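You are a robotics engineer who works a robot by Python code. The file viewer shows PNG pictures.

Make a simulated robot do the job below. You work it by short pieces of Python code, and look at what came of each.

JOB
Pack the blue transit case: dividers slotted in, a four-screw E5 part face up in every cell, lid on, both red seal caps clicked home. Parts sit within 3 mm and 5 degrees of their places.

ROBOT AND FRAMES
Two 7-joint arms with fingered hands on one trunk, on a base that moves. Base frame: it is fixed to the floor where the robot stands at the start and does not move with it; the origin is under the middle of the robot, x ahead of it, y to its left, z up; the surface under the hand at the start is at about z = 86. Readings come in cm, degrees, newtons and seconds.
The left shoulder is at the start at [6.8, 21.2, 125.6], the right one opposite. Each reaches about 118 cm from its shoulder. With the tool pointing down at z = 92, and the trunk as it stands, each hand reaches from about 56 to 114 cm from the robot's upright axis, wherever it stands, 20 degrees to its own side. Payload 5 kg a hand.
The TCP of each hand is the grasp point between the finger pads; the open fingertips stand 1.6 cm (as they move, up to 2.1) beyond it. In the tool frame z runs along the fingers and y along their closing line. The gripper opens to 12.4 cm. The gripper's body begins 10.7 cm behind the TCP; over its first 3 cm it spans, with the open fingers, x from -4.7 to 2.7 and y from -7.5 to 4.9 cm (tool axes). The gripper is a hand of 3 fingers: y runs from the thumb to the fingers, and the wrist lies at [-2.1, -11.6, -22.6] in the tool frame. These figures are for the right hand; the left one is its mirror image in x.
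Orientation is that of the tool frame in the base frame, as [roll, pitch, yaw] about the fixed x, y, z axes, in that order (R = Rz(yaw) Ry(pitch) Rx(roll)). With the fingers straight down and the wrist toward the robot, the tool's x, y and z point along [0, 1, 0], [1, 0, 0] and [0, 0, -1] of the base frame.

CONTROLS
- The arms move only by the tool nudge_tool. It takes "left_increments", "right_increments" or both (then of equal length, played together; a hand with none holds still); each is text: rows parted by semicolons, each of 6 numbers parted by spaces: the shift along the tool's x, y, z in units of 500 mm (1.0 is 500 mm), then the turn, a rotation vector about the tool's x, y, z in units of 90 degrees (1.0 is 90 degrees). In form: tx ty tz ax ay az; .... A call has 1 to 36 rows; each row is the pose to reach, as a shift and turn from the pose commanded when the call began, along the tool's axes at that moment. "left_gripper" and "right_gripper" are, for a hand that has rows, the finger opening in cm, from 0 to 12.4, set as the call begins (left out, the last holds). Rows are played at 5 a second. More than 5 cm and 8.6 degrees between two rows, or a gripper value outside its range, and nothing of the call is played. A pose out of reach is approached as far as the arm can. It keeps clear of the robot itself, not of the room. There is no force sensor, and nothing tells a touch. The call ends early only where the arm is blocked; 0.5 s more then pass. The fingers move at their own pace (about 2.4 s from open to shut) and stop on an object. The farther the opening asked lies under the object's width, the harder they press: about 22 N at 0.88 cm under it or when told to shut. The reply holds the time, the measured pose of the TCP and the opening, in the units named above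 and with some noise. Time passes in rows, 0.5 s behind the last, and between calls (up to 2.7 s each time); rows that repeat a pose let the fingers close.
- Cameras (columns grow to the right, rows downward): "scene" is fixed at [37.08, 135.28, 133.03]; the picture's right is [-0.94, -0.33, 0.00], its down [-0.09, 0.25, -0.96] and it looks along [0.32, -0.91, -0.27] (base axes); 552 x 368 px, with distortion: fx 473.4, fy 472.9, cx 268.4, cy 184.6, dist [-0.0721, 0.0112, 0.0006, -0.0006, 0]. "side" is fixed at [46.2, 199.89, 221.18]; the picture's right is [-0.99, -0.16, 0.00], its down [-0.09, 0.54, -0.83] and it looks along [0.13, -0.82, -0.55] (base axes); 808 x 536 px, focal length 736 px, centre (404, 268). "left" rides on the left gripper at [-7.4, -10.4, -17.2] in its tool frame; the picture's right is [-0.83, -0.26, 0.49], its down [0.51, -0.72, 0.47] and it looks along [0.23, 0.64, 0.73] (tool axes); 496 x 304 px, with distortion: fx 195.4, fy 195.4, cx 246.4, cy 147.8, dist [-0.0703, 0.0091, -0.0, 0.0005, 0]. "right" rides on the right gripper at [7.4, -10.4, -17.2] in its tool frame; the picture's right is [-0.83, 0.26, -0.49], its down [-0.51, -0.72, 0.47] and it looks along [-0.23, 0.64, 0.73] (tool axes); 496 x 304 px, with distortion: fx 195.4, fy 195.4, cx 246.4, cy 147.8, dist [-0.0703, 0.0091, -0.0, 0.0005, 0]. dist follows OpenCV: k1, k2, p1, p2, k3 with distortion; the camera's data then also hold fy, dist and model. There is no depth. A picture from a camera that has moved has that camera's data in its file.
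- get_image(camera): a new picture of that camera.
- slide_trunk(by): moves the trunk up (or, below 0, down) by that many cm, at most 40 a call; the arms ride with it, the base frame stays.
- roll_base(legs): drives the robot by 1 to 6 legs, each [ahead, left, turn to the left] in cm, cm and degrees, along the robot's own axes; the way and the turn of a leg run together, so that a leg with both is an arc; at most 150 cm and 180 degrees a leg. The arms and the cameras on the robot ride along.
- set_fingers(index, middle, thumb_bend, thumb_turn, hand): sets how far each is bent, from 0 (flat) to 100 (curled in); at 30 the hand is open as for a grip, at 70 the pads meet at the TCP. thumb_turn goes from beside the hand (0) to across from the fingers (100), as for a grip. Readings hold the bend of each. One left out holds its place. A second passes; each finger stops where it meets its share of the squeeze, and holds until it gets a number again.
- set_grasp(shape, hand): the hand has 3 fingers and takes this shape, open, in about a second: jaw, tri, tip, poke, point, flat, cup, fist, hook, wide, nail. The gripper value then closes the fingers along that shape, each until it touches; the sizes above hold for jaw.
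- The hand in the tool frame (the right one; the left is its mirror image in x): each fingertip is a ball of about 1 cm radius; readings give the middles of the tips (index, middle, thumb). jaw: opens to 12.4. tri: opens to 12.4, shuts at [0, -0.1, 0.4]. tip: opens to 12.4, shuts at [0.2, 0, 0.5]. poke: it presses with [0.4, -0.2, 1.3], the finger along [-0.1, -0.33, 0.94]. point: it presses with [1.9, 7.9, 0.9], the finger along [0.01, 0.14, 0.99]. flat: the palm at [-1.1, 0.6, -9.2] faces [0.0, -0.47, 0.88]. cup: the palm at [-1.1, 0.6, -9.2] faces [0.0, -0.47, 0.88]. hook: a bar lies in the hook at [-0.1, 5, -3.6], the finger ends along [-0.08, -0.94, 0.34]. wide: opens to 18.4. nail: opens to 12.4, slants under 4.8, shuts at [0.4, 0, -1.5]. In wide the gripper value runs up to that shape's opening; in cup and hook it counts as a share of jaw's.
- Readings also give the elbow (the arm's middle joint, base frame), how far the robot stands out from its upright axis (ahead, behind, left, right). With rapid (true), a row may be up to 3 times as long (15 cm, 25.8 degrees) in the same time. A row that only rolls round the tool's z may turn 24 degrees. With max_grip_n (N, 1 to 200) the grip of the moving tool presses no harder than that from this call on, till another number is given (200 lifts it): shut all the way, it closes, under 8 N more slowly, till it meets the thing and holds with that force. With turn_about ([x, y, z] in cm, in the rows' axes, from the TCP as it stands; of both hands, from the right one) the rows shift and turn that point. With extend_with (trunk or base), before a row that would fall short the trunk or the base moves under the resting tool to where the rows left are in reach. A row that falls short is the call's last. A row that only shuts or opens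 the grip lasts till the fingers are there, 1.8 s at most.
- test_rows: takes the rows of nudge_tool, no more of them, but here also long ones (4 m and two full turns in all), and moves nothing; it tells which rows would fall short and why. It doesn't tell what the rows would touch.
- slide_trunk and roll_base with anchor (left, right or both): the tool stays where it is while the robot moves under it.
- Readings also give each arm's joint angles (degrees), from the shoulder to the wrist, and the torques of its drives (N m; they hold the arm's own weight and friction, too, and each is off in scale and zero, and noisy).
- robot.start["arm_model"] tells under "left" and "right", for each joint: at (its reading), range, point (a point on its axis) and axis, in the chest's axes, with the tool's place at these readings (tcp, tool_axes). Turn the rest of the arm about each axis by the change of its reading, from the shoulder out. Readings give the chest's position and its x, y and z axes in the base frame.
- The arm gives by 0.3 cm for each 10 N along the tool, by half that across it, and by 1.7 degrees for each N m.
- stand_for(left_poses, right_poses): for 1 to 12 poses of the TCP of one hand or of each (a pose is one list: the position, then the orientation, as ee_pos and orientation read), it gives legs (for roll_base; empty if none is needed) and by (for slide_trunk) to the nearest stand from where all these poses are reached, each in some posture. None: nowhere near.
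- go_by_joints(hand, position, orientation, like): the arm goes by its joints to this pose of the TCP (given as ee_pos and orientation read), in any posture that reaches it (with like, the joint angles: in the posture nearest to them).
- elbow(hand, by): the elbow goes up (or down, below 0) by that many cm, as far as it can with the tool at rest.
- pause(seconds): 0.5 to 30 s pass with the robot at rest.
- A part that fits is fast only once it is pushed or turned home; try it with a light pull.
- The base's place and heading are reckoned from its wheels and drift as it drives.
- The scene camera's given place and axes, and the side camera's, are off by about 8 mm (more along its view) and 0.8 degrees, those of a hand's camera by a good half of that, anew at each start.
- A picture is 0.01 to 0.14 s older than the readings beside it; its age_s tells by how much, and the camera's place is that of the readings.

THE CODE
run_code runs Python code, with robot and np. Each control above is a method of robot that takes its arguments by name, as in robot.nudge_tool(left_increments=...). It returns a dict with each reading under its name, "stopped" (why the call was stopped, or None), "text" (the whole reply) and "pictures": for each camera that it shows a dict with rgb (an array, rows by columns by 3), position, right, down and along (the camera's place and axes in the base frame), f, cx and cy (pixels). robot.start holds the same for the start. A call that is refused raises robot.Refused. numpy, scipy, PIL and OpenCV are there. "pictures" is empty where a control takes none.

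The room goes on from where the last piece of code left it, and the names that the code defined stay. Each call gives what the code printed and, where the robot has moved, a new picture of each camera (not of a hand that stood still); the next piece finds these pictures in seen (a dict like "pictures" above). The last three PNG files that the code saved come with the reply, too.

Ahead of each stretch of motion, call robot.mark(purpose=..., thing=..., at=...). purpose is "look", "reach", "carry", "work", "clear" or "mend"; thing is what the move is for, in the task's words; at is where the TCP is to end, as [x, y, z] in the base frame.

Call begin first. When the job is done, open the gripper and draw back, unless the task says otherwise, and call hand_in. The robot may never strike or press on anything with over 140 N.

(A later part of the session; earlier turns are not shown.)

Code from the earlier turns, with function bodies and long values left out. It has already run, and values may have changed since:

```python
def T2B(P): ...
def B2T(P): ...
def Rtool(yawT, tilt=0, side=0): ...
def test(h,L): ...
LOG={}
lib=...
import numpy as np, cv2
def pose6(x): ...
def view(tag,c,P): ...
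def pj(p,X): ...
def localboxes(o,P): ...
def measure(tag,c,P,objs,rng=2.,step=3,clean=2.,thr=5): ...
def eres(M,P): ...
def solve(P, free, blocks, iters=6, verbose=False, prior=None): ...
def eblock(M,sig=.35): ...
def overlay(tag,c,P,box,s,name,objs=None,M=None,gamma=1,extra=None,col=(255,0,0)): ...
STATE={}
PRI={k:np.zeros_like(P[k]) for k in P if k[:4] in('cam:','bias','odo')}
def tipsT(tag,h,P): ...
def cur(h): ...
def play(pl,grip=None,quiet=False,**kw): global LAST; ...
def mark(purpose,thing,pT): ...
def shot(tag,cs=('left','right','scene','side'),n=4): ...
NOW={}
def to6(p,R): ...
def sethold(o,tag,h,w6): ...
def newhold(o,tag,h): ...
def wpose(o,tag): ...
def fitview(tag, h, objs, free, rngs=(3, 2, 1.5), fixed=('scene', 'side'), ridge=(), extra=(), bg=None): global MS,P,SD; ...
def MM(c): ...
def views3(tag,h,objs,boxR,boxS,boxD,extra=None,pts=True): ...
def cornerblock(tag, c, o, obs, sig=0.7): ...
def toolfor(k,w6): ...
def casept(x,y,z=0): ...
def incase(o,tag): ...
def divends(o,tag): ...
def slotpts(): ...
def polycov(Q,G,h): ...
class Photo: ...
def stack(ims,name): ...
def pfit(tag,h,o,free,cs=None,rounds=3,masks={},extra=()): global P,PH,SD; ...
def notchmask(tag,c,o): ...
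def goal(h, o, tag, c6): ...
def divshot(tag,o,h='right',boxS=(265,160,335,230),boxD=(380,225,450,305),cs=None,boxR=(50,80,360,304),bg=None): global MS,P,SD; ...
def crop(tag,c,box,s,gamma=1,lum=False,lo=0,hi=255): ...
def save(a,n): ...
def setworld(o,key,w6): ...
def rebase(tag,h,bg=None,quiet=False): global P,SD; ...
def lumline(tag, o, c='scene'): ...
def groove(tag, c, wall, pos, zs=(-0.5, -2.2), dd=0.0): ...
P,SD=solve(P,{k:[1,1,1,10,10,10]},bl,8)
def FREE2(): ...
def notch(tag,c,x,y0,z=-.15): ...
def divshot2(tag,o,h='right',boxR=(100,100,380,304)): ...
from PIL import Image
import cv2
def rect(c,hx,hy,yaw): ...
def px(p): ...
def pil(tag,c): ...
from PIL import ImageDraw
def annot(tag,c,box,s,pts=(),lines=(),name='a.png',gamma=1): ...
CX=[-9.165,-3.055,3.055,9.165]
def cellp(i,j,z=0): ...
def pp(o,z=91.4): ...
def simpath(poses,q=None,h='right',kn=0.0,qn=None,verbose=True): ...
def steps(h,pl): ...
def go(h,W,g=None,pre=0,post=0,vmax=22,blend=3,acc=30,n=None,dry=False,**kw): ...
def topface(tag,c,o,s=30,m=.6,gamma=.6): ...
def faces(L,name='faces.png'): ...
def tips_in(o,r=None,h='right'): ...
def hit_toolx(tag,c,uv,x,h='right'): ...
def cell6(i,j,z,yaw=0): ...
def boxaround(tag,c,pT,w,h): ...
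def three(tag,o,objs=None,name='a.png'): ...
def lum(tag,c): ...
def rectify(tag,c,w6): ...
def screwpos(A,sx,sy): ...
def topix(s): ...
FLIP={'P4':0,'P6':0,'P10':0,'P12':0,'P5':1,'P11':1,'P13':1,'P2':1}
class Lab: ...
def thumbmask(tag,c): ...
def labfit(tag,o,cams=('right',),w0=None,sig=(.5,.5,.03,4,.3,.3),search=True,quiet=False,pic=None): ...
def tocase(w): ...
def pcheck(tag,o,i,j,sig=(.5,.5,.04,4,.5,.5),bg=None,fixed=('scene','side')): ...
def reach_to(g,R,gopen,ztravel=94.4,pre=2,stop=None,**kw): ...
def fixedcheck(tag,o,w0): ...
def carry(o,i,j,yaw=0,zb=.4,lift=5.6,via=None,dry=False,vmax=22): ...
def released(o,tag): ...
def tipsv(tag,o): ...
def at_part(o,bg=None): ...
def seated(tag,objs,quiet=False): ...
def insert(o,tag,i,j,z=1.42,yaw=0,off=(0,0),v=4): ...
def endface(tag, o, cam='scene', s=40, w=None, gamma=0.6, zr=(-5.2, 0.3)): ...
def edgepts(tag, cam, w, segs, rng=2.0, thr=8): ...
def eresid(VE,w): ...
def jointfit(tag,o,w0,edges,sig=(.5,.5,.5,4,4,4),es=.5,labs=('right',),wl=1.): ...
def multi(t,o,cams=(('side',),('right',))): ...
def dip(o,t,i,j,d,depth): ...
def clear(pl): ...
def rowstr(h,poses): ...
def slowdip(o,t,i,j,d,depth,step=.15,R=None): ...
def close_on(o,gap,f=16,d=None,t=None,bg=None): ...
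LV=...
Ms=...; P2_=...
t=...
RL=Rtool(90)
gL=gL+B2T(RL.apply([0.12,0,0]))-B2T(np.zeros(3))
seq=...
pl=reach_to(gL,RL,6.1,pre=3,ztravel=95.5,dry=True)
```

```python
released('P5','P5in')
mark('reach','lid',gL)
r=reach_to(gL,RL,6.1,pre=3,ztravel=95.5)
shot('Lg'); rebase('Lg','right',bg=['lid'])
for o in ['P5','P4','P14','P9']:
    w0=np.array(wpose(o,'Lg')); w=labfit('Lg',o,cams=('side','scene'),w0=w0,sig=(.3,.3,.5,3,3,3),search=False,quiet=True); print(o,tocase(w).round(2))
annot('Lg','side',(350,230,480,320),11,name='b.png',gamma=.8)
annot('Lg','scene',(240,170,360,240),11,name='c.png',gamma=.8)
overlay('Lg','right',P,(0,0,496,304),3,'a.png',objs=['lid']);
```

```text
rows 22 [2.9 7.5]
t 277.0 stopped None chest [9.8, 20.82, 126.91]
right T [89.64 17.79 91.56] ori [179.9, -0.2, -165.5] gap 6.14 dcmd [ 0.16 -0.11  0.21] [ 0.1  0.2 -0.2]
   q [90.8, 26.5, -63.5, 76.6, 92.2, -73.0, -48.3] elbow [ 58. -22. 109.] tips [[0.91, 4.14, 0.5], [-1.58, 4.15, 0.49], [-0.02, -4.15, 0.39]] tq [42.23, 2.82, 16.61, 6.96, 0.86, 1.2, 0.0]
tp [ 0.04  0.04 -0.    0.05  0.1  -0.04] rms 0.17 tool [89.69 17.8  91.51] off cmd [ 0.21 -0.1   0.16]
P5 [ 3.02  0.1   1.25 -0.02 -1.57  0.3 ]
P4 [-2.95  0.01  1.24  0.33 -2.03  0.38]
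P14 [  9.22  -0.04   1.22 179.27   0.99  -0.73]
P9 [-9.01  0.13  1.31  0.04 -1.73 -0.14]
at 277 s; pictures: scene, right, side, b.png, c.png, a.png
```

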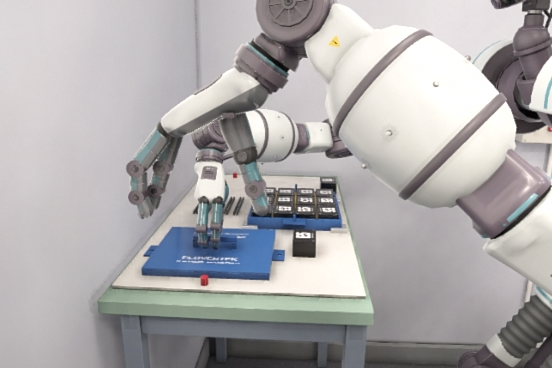

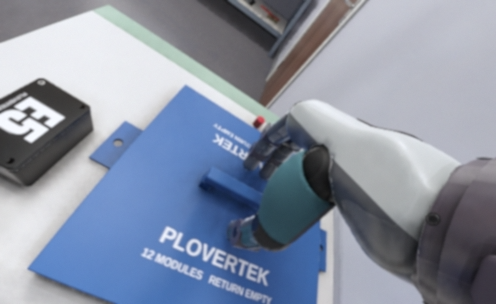

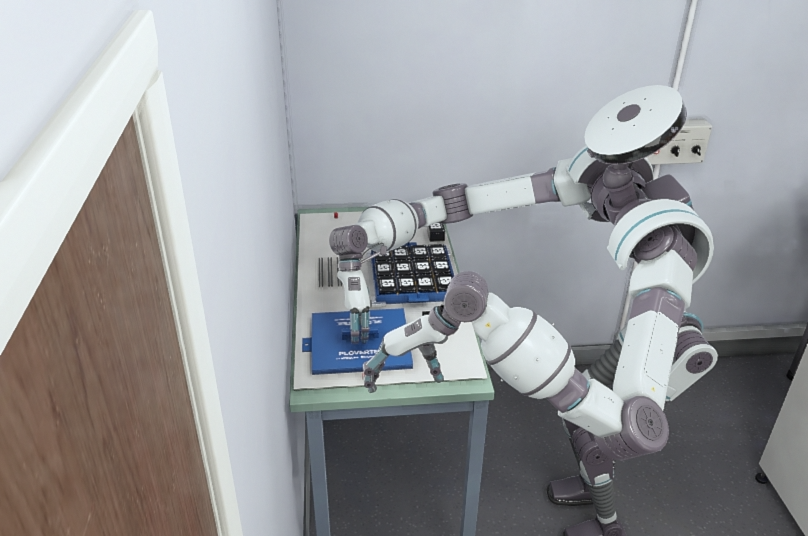

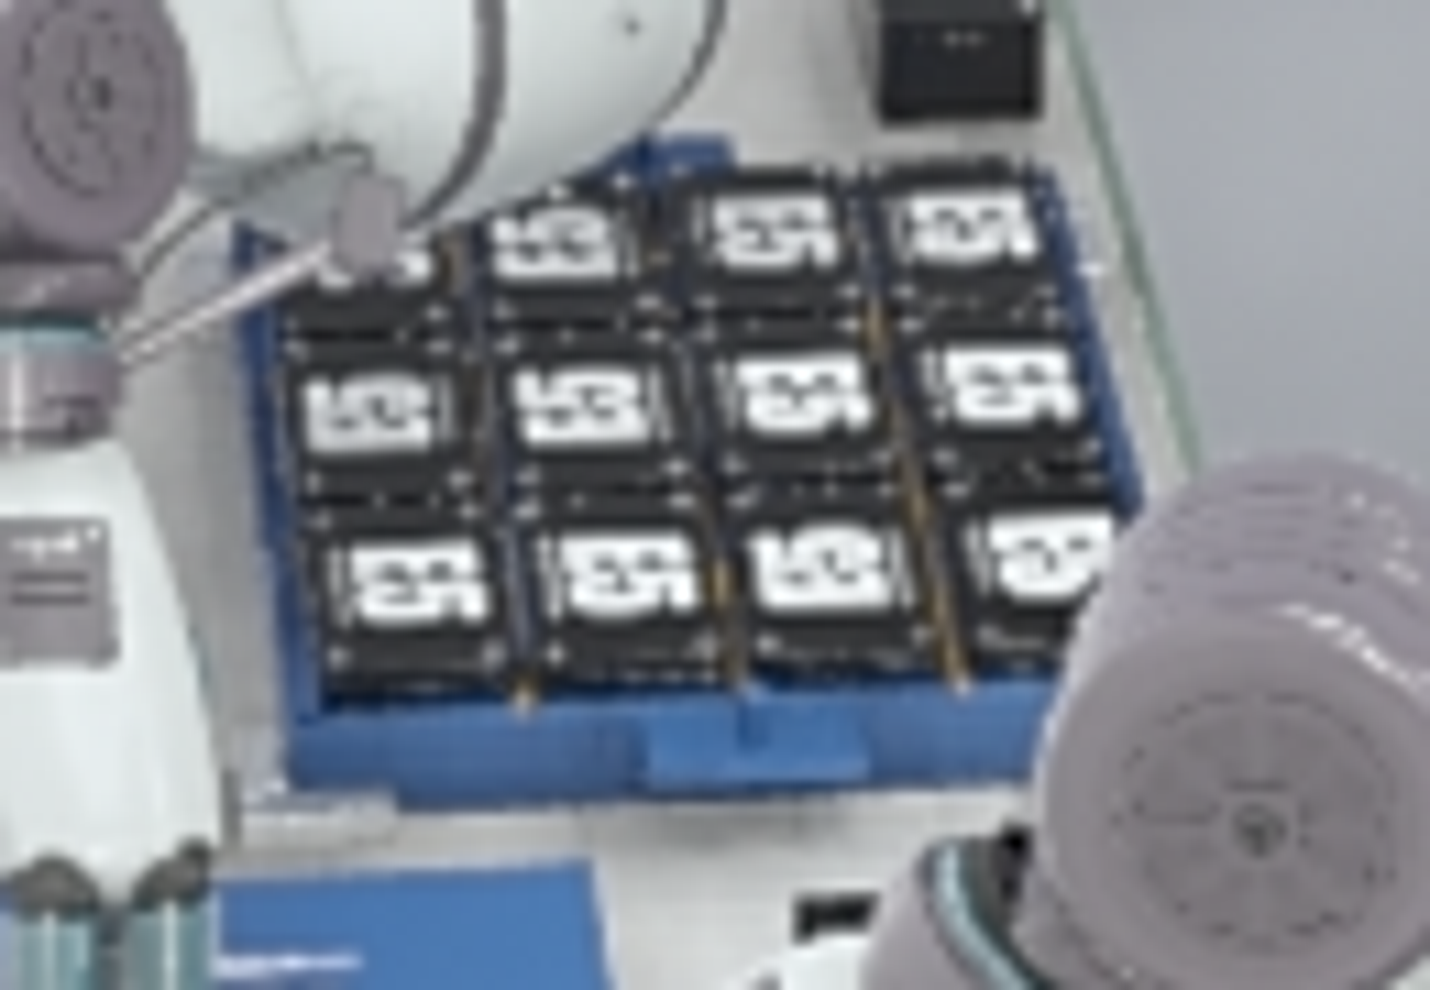

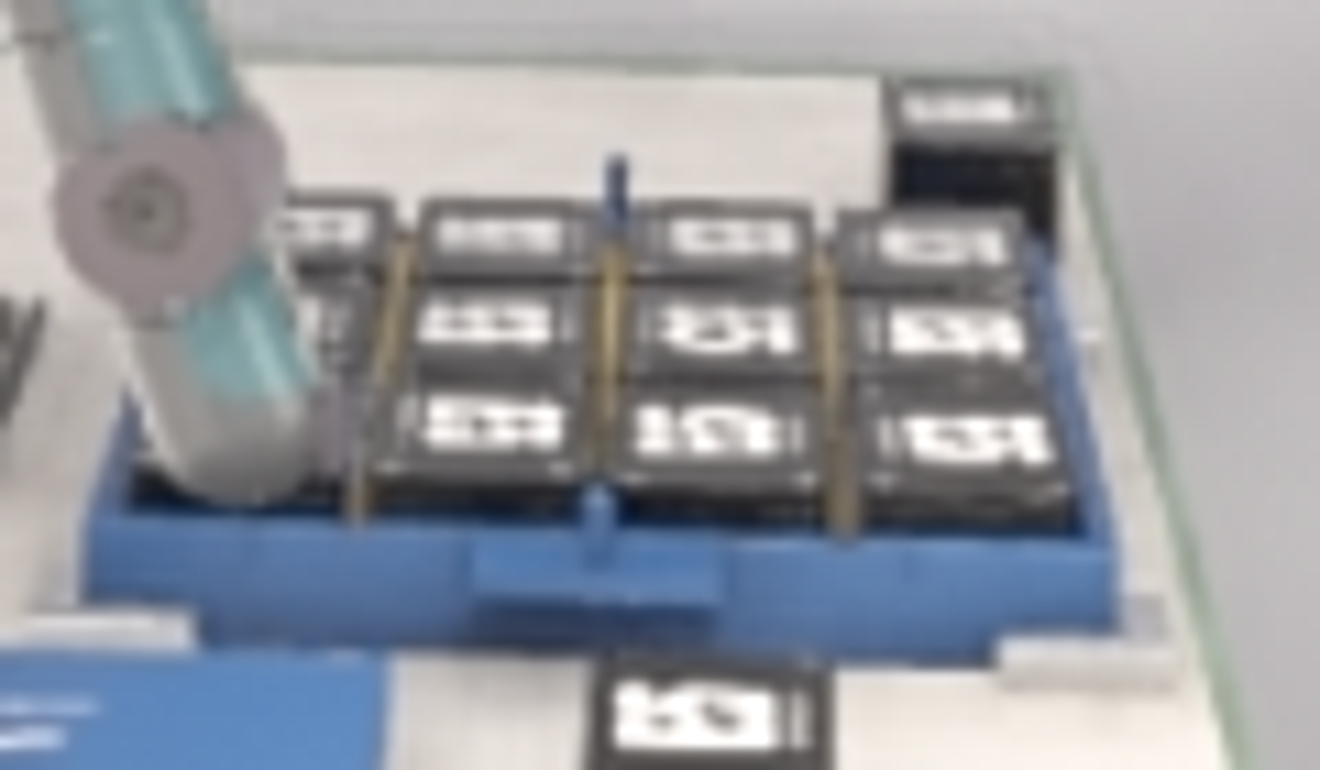

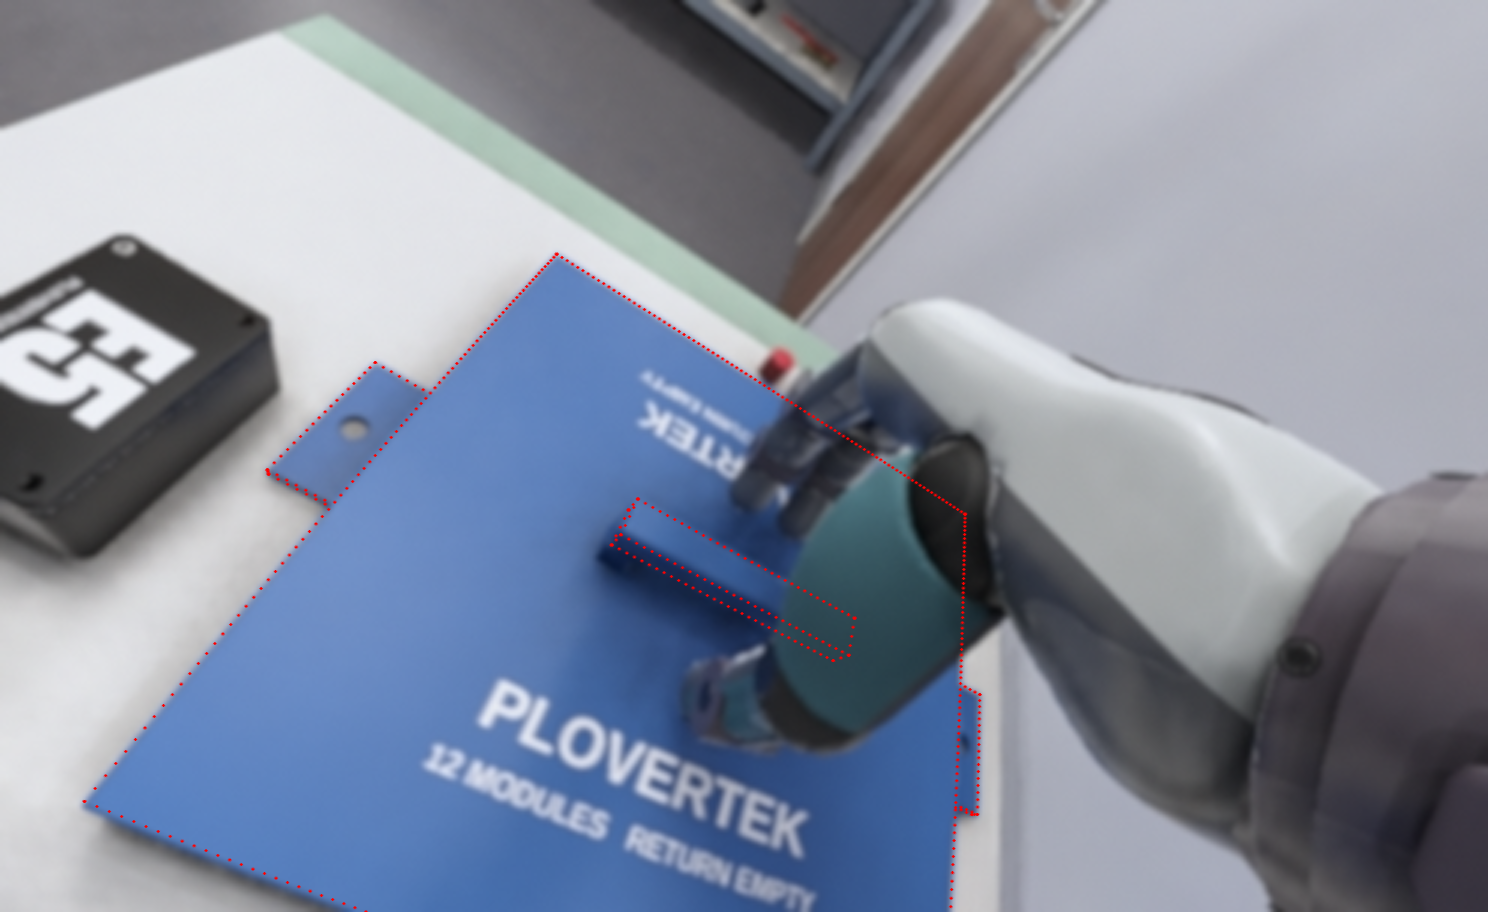

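```python
shot('Lg2',n=20)
def orthoV(tag,c,z,ur,vr,s,gamma=1,lo=0,hi=255):
    V=view(tag,c,P); us=np.arange(ur[1],ur[0],-1/s); vs=np.arange(vr[1],vr[0],-1/s); UU,VV=np.meshgrid(us,vs,indexing='ij')
    uv=pj(V,np.c_[UU.ravel(),VV.ravel(),np.full(UU.size,z)]).reshape(*UU.shape,2).astype(np.float32)
    im=cv2.remap(V['f32'].astype(np.float32),uv[...,0],uv[...,1],cv2.INTER_CUBIC)
    return (255*np.clip((im-lo)/(hi-lo),0,1)**gamma).astype(np.uint8)
Image.fromarray(orthoV('Lg2','side',91.24,(57,85),(-29,3),40,lo=20,hi=150)).save('a.png')
for o in ['P8','P11','P13','P10','P9','P4','P5','P14','P3','P1','P12','P6']:
    try:
        w0=np.array(wpose(o,'Lg2')); w=labfit('Lg2',o,cams=('side','scene'),w0=w0,sig=(.3,.3,.3,3,1,1),search=False,quiet=True); c=tocase(w)
        i=int(np.argmin(np.abs(np.array(CX)-c[0]))); j=int(round(c[1]/8.78))
        L=Lab('Lg2','side',w,FLIP[o]); L.reweight(w)
        print(o,(i,j),(c[:2]-[CX[i],8.78*j]).round(2),c[2:].round(2),L.co[1:5].round(0))
    except Exception as e: print(o,e)
print(CX)
```

```text
P8 (0, -1) [0.1  0.06] [ 1.22 -0.17 -0.45  0.21] [148.  48. 151. 118.]
P11 (1, -1) [-0.04 -0.06] [   1.24 -179.61    0.88   -0.15] [ 64. 143. 206.  16.]
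P13 (2, -1) [-0.07 -0.02] [ 1.17 -0.29 -0.34 -0.03] [165. 322.  60. 222.]
P10 (3, -1) [-0.02 -0.03] [ 1.22 -0.45  0.03 -0.03] [-23.  76. 113. -72.]
P9 (0, 0) [0.14 0.08] [ 1.28  0.1  -1.   -0.03] [122. 187. 133. 119.]
P4 (1, 0) [ 0.1  -0.03] [ 1.22  0.48 -1.14  0.13] [131. 154. 212. 139.]
P5 (2, 0) [-0.03  0.12] [ 1.26  0.3  -0.79  0.19] [107. 228. 145. 201.]
P14 (3, 0) [ 0.06 -0.01] [  1.25 179.57   0.49  -0.31] [170. 111. 160.  86.]
P3 (0, 1) [ 0.02 -0.1 ] [ 1.18  0.7  -0.5   0.12] [ -91.   68. -122.  274.]
P1 (1, 1) [0.13 0.13] [ 1.27 -0.29 -1.07  0.26] [  6. 160. 171. 127.]
P12 (2, 1) [ 0.01 -0.07] [ 1.22  0.1  -1.03 -0.17] [ 63. 164. 209. 163.]
P6 (3, 1) [-0.11 -0.12] [ 1.21  0.25 -0.72  0.04] [175. 145. 182. 155.]
[-9.165, -3.055, 3.055, 9.165]
at 277 s; pictures: a.png
```

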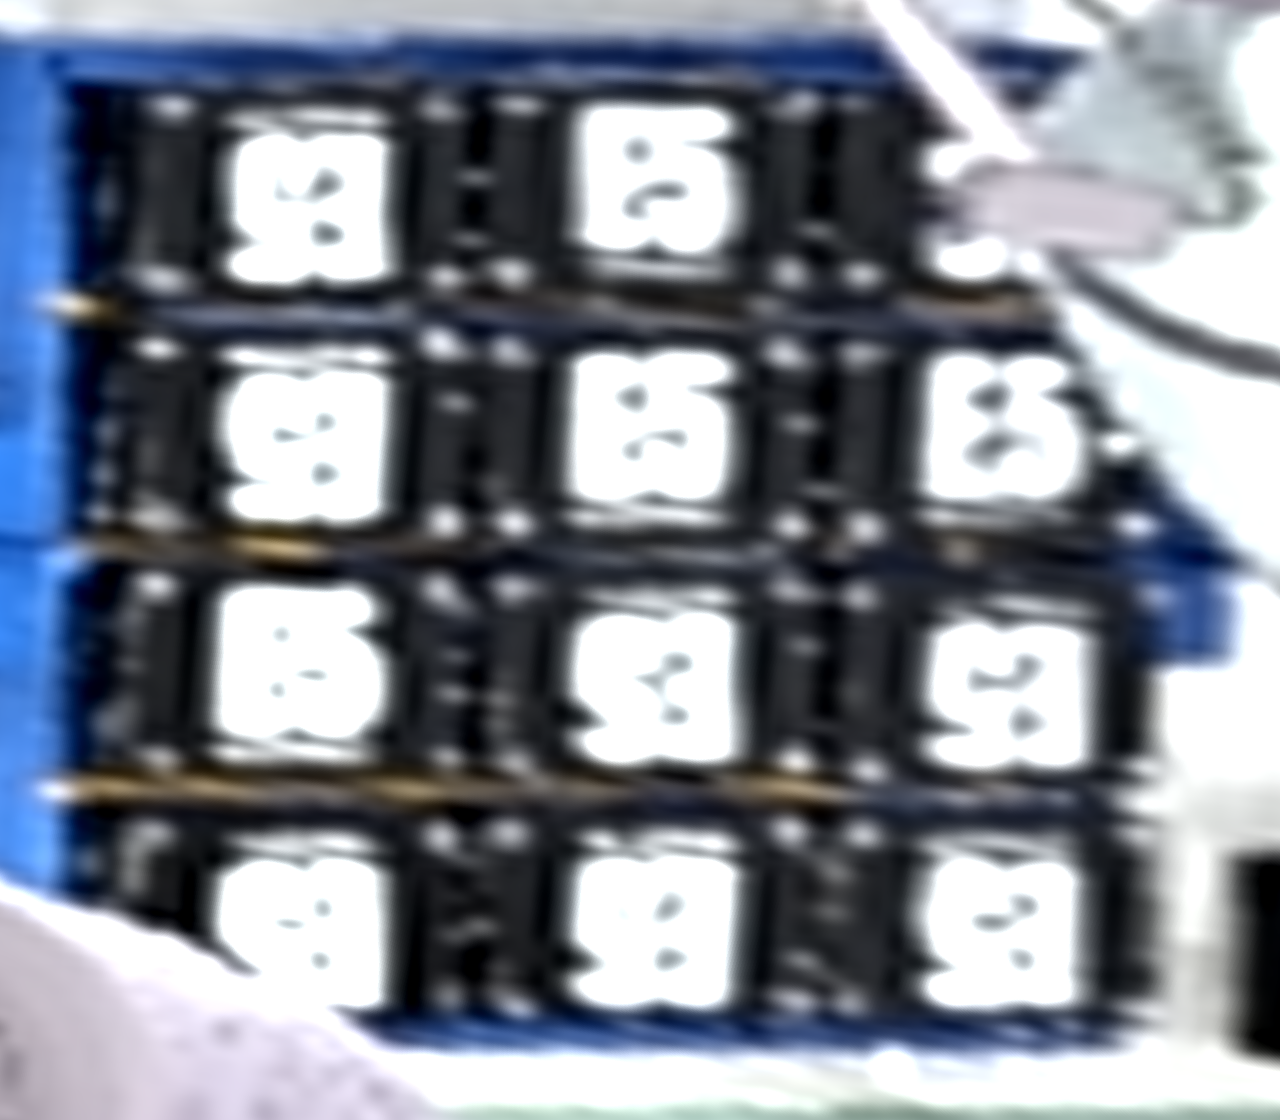

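```python
p0,R0=cur('right'); p1=p0+[-0.1,0.08,-0.2]
mark('reach','lid',p1)
r=play({'right':[(T2B(p0+(p1-p0)*.6),R0),(T2B(p1),R0),(T2B(p1),R0),(T2B(p1),R0),(T2B(p1),R0),(T2B(p1),R0)]},{'right':0.0},max_grip_n=22)
shot('Lk'); rebase('Lk','right',bg=['P2','lid'])
setworld('lid','lidk',P['lid'].copy()); STATE['Lk']['lid']='lidk'
fitview('Lk','right',['lid'],{'lidk':[.3,.3,.1,1,.3,.3]},bg=['P2'])
overlay('Lk','right',P,(0,0,496,304),3,'a.png',objs=['lid']);
annot('Lk','scene',(175,205,245,260),16,name='b.png',gamma=.8);
print(tipsT('Lk','right',P))
```

```text
t 278.7 stopped None chest [9.67, 20.72, 126.86]
right T [89.44 18.   91.1 ] ori [179.9, -0.2, -165.4] gap 1.33 dcmd [ 0.06  0.02 -0.05] [ 0.1  0.2 -0.1]
   q [90.5, 26.4, -63.5, 76.9, 92.0, -72.8, -48.2] elbow [ 58. -22. 109.] tips [[0.86, 1.48, 0.59], [-1.6, 1.51, 0.62], [-0.01, -2.12, 0.41]] tq [44.06, 3.46, 17.24, 6.62, 0.61, 0.76, 0.01]
tp [ 0.06  0.    0.08  0.16  0.06 -0.06] rms 0.37 tool [89.5  17.99 91.26] off cmd [0.12 0.01 0.11]
[('right', 'lid', 161, 0.01, 0.17), ('right', 'P2', 53, 0.4, 0.61), ('scene', 'lid', 87, 0.02, 0.11), ('side', 'lid', 76, 0.02, 0.17)]
   lidk [89.6  17.88 88.6  90.05 -0.01 -0.11] [0.01 0.02 0.01 0.05 0.06 0.08]
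   tp:Lk:right [0.07 0.02 0.08 0.15 0.07 0.04] [0.01 0.02 0.01 0.08 0.05 0.05]
[[88.64 19.5  90.68]
 [91.1  19.52 90.64]
 [89.51 15.89 90.84]]
at 279 s; pictures: scene, right, side, a.png, b.png
```

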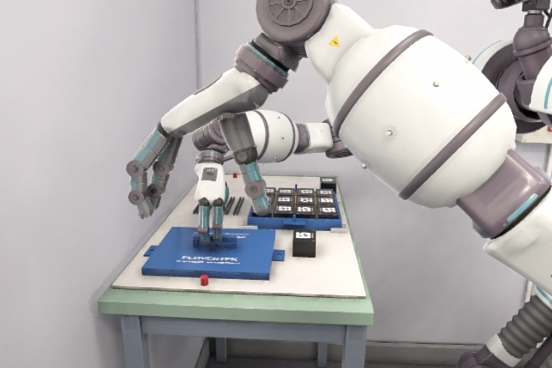

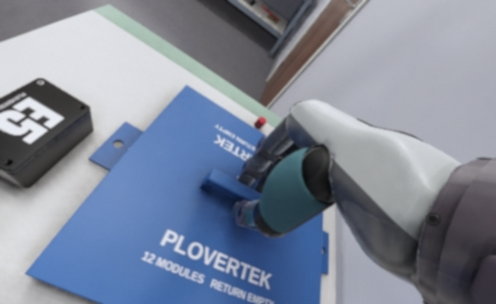

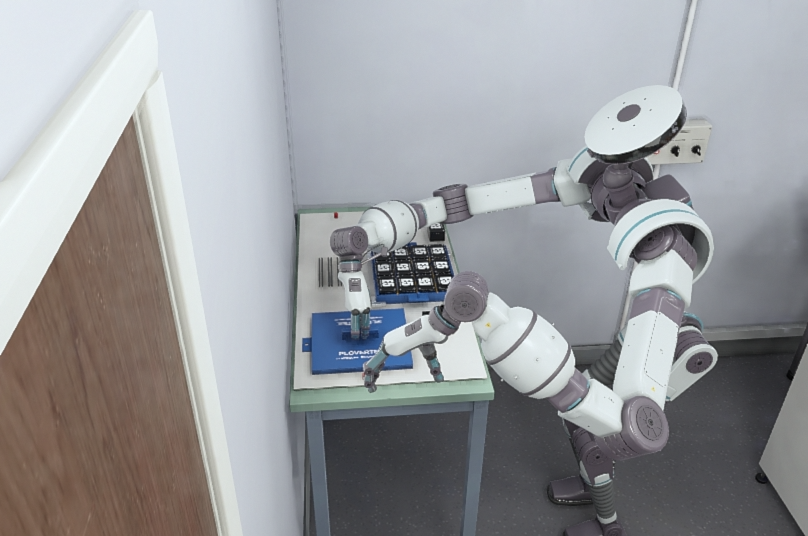

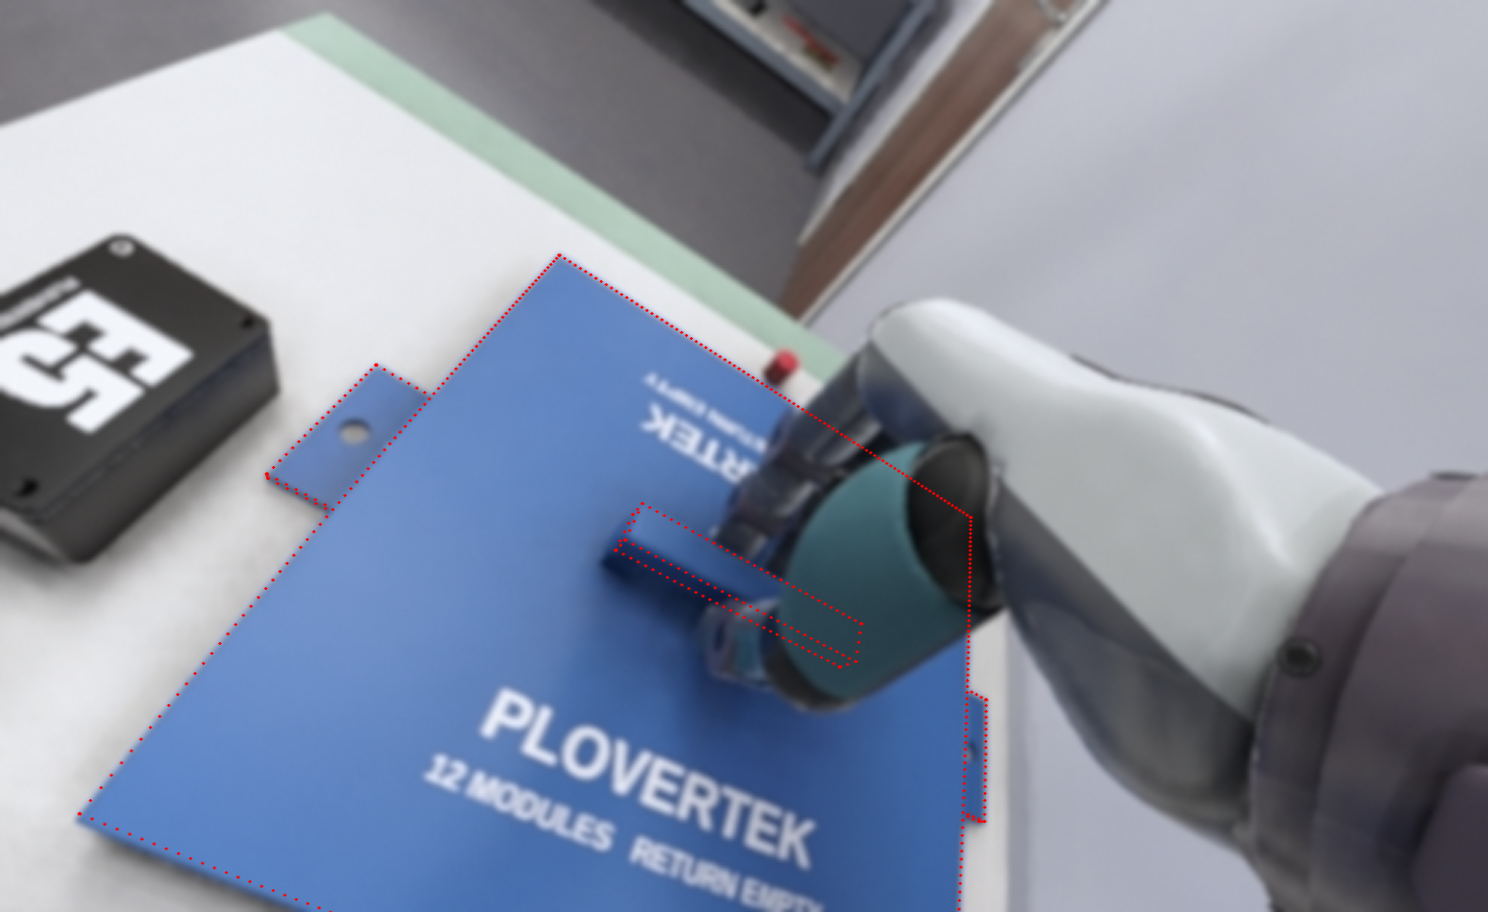

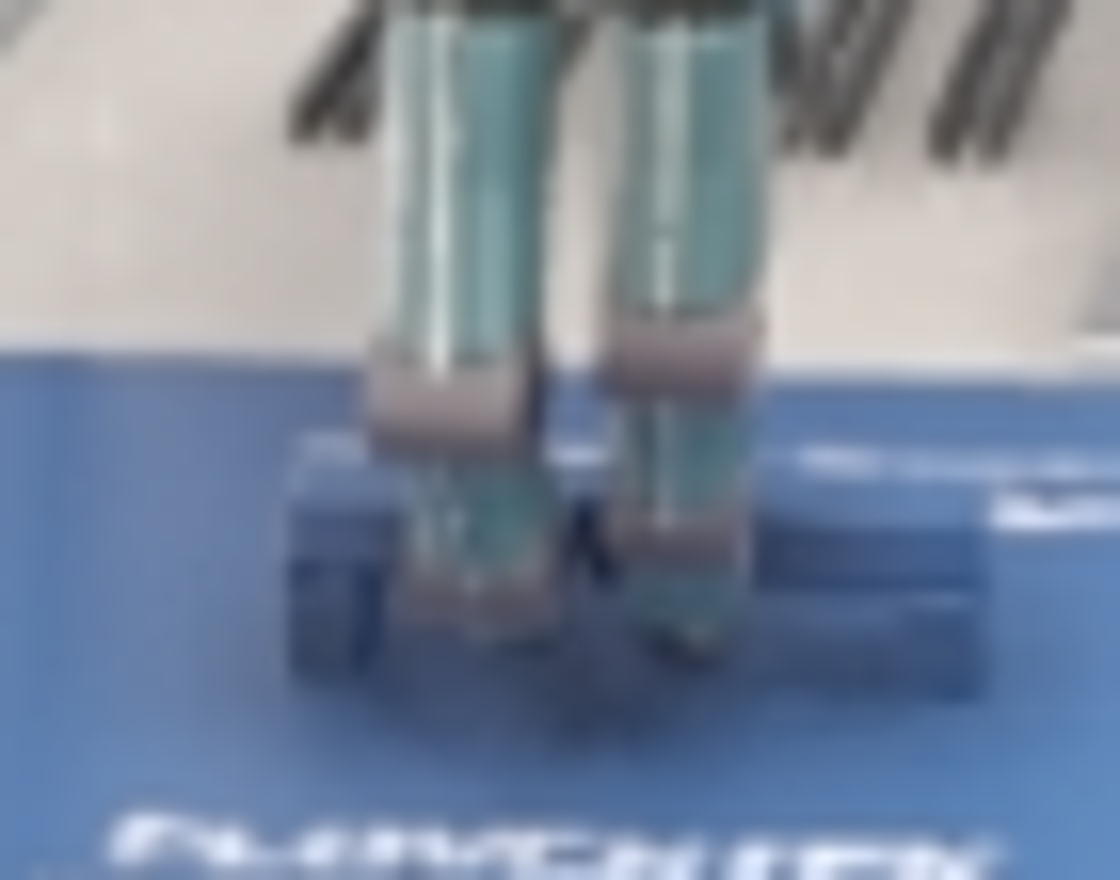

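```python
sethold('lid','Lk','right',P['lidk']); print(P[NOW['lid']])
p0,R0=cur('right')
mark('carry','lid',np.r_[71.04,-13.33,94.4])
r=go('right',[(p0+[0,0,1.2],R0,5),(p0+[-0.0,-0.4,6.8],R0,12)],blend=1)
shot('Ll'); k=newhold('lid','Ll','right')
fitview('Ll','right',['lid'],{k:[.3,.3,.3,2,3,3]},rngs=(5,3,2,1.5),bg=['P2'])
print(wpose('lid','Ll'))
overlay('Ll','right',P,(0,0,496,304),3,'a.png',objs=['lid']);
overlay('Ll','scene',P,(125,175,345,295),6,'b.png',objs=['lid']);
```

```text
[-0.14 -0.11 -2.66  0.14 -0.35  0.14]
rows 6 [1.9 0. ]
t 280.4 stopped None chest [9.71, 20.72, 126.84]
right T [89.26 17.68 98.01] ori [-180.0, -0.3, -165.5] gap 0.76 dcmd [-0.12  0.1   0.06] [ 0.   0.3 -0.2]
   q [94.7, 27.1, -62.2, 78.8, 94.0, -76.5, -44.8] elbow [ 59. -22. 112.] tips [[0.79, 1.05, 0.48], [-1.47, 1.13, 0.55], [-0.07, -1.89, 0.37]] tq [45.06, 1.88, 18.91, 6.86, 1.06, 1.32, 0.04]
[('right', 'lid', 172, 0.0, 0.21), ('right', 'P2', 51, -0.01, 0.72), ('scene', 'lid', 50, 0.11, 0.2), ('side', 'lid', 74, 0.03, 0.22)]
   lid@RLl [-0.41 -0.13 -2.54  0.08  0.49  0.72] [0.01 0.01 0.01 0.03 0.05 0.07]
   tp:Ll:right [ 0.1  -0.01  0.01  0.01  0.09  0.06] [0.01 0.02 0.02 0.08 0.05 0.06]
[89.56 17.23 95.52 89.96  0.86  0.74]
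at 280 s; pictures: scene, right, side, a.png, b.png
```

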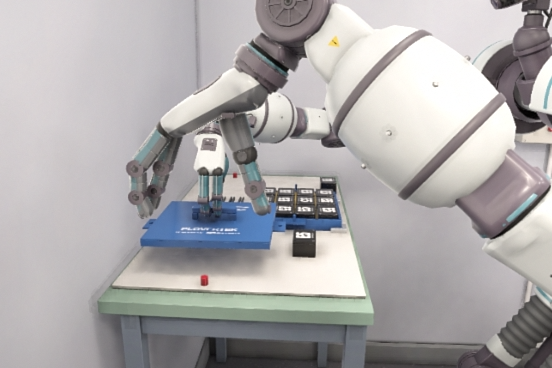

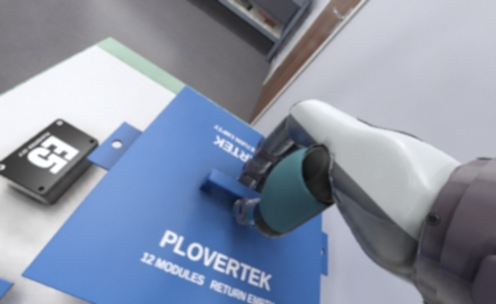

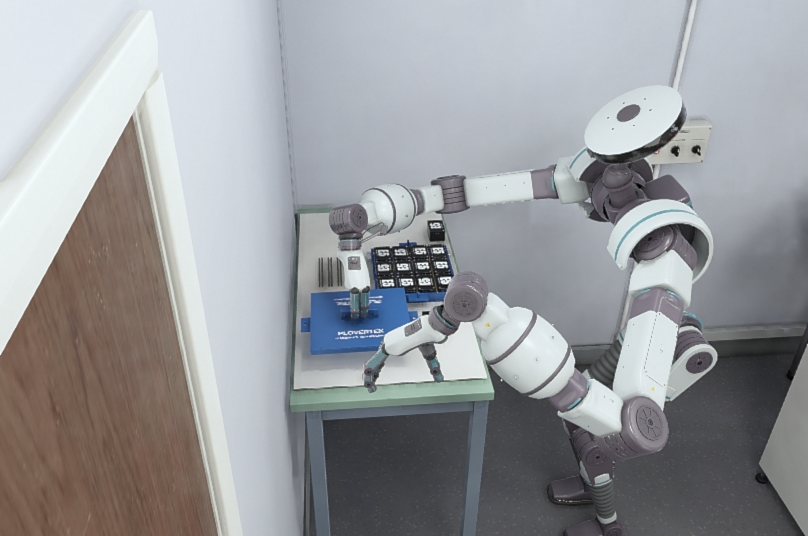

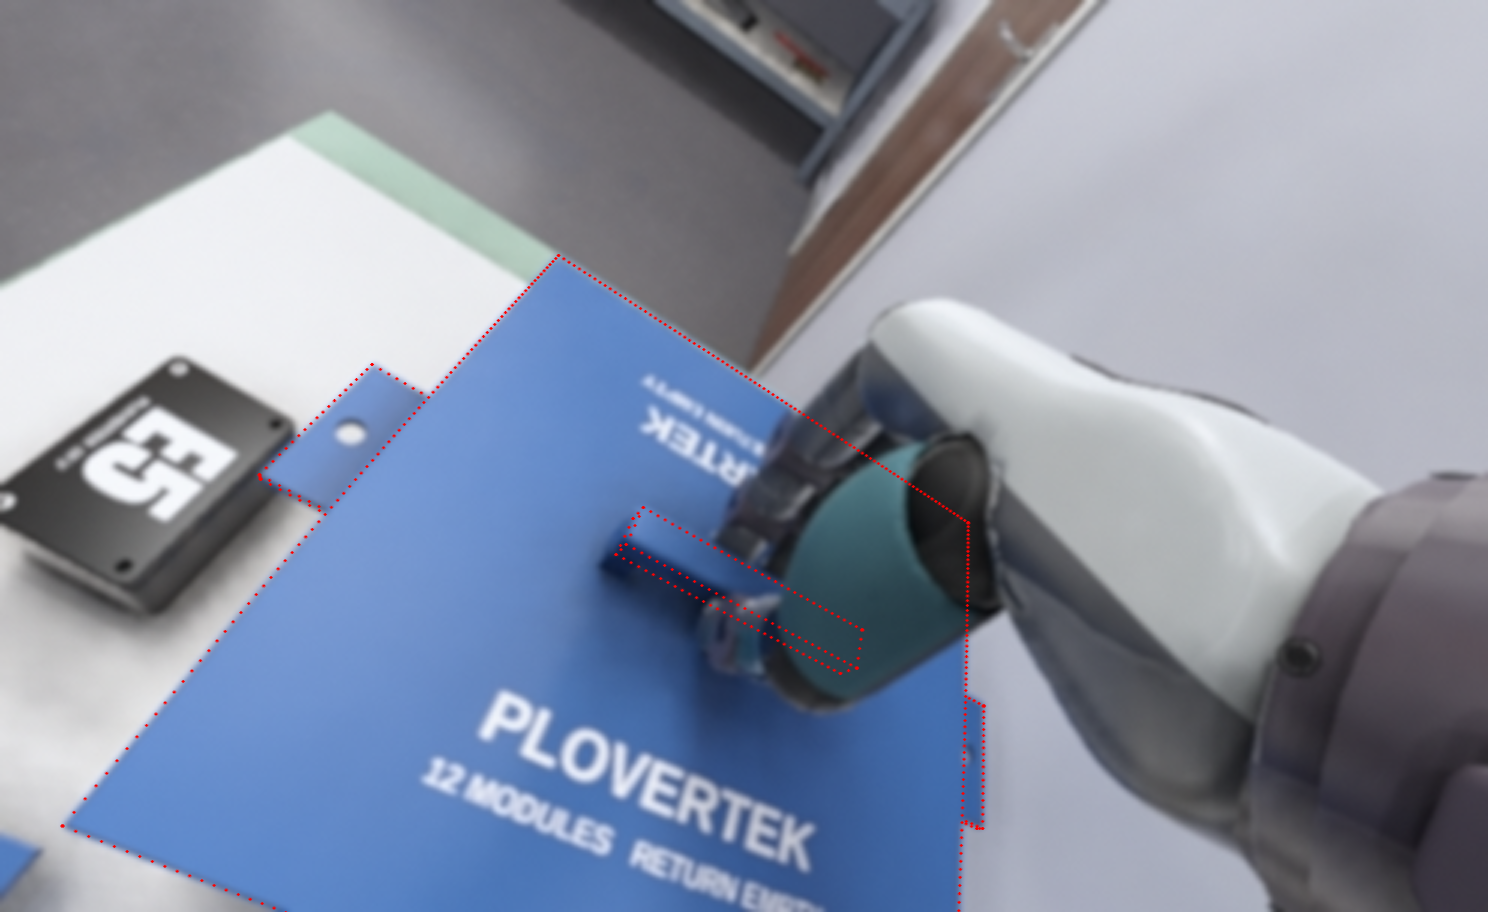

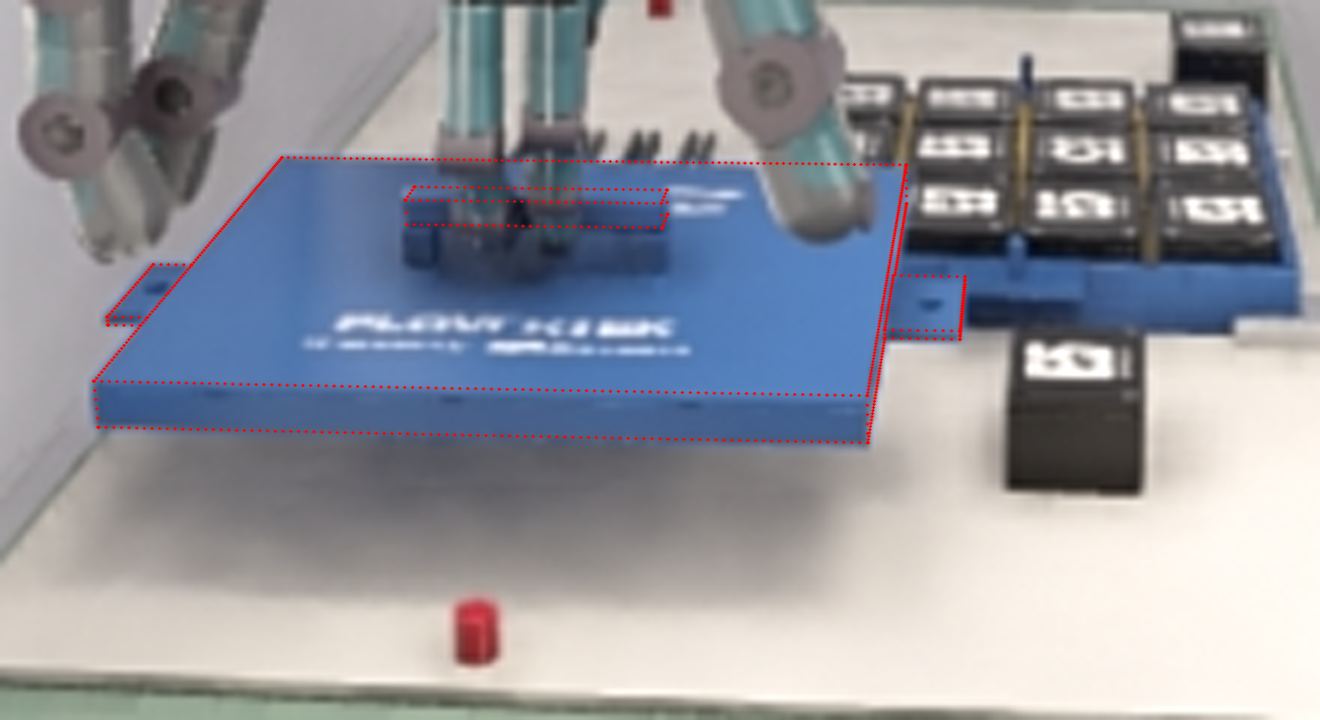

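```python
def postviews(L,name,ph=1.46,s=24,w=18,pp=15.43):
    ims=[]
    for t,c,sg in L:
        b=casept(0,sg*pp,0); tp=casept(0,sg*pp,ph); uv=pj(view(t,c,P),(b+tp)/2); ww=w if c in('right','left') else w//2; ss=s//2 if c in('right','left') else s
        box=(int(uv[0])-ww,int(uv[1])-ww,int(uv[0])+ww,int(uv[1])+ww)
        im=annot(t,c,box,ss,pts=[b,tp],name=None,gamma=.8); ImageDraw.Draw(im).text((3,3),f'{t} {c} {sg}',fill=(255,255,0)); ims.append(np.array(im))
    while len(ims)%3: ims.append(ims[0]*0)
    Image.fromarray(np.vstack([np.hstack(ims[i:i+3]) for i in range(0,len(ims),3)])).save(name)
postviews([('Lg2','scene',1),('Lg2','scene',-1),('Lg2','side',1),('P5in','side',-1),('P5in','right',1),('P5in','right',-1),('P12c','right',1),('P4c','right',1),('P4c','right',-1)],'a.png')
```

```text
at 280 s; pictures: a.png
```

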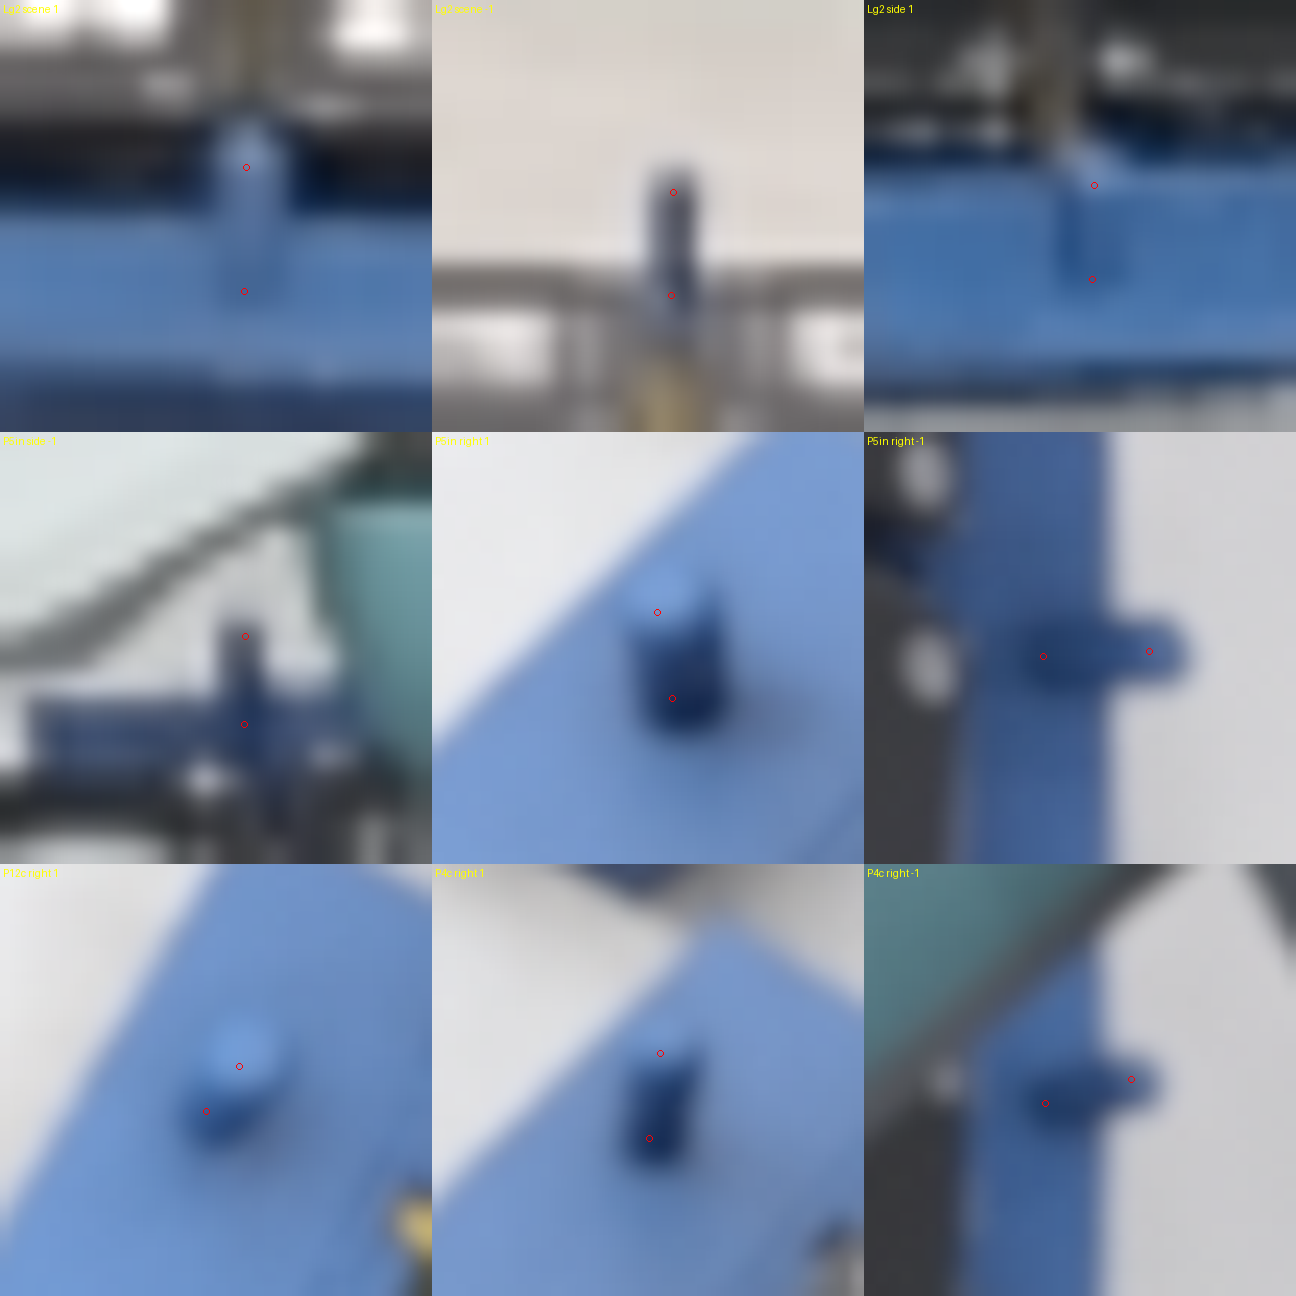

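```python
P['casedim'][9]=15.37; P['casedim'][10]=1.75
pg,Rg=goal('right','lid','Ll',[0,0,4.2,0,0,0]); print(pg,(Rg*Rtool(0).inv()).as_rotvec(degrees=True))
p0,R0=cur('right')
r=go('right',[(np.r_[pg[:2],p0[2]-0.1],Rg),(pg,Rg,4)],vmax=18,blend=1.0,acc=20)
def lidcheck(t,sig=(.3,.3,.3,2,2,2),rngs=(3,2,1.5),bg=('case','P2')):
    shot(t,n=8); h0=P[NOW['lid']].copy(); k=newhold('lid',t,'right')
    fitview(t,'right',['lid'],{k:list(sig)},rngs=rngs,bg=list(bg))
    c=tocase(wpose('lid',t)); print('in case',c.round(2),'hold change',(P[k]-h0).round(2))
    p,R=pose6(c); hs=[p+R@[0,s*15.36,-1.77] for s in(1,-1)]; print('holes (bottom) rel. posts',[(h-[0,s*15.36,0]).round(2) for h,s in zip(hs,(1,-1))])
    return c
c=lidcheck('Lc')
overlay('Lc','right',P,(0,0,496,304),3,'a.png',objs=['lid','case']);
overlay('Lc','scene',P,(240,165,360,240),12,'b.png',objs=['lid','case']);
overlay('Lc','side',P,(355,225,475,315),12,'c.png',objs=['lid','case']);
```

```text
[ 71.35 -13.23  96.65] [-0.65 -0.93 -0.16]
rows 20 [2.5 6.2]
t 285.0 stopped None chest [9.73, 20.75, 127.04]
right T [ 71.4  -13.18  96.62] ori [179.4, 1.0, 104.3] gap 0.75 dcmd [ 0.06  0.05 -0.03] [-0.14  0.14 -0.23]
   q [75.4, 73.8, -56.1, 130.7, 47.3, -72.4, 58.1] elbow [ 31. -49. 117.] tips [[0.86, 1.2, 0.45], [-1.47, 1.13, 0.55], [0.11, -1.91, 0.34]] tq [23.09, 18.59, 19.87, 3.41, -1.4, 1.37, -0.05]
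[('right', 'lid', 173, 0.02, 0.3), ('right', '*', 32, 0.18, 0.45), ('scene', 'lid', 8, 0.19, 0.31), ('side', 'lid', 26, 0.31, 0.28)]
   lid@RLc [-0.41 -0.11 -2.57 -0.96  0.58  2.07] [0.01 0.01 0.01 0.04 0.06 0.1 ]
   tp:Lc:right [0.04 0.   0.06 0.   0.05 0.28] [0.02 0.03 0.02 0.07 0.09 0.06]
in case [-0.   -0.04  4.08 -0.9  -0.35  1.52] hold change [-0.    0.02 -0.03 -1.04  0.08  1.34]
holes (bottom) rel. posts [array([ 0.19, -0.05,  2.22]), array([-0.29, -0.04,  2.41])]
at 285 s; pictures: scene, right, side, a.png, b.png, c.png
```

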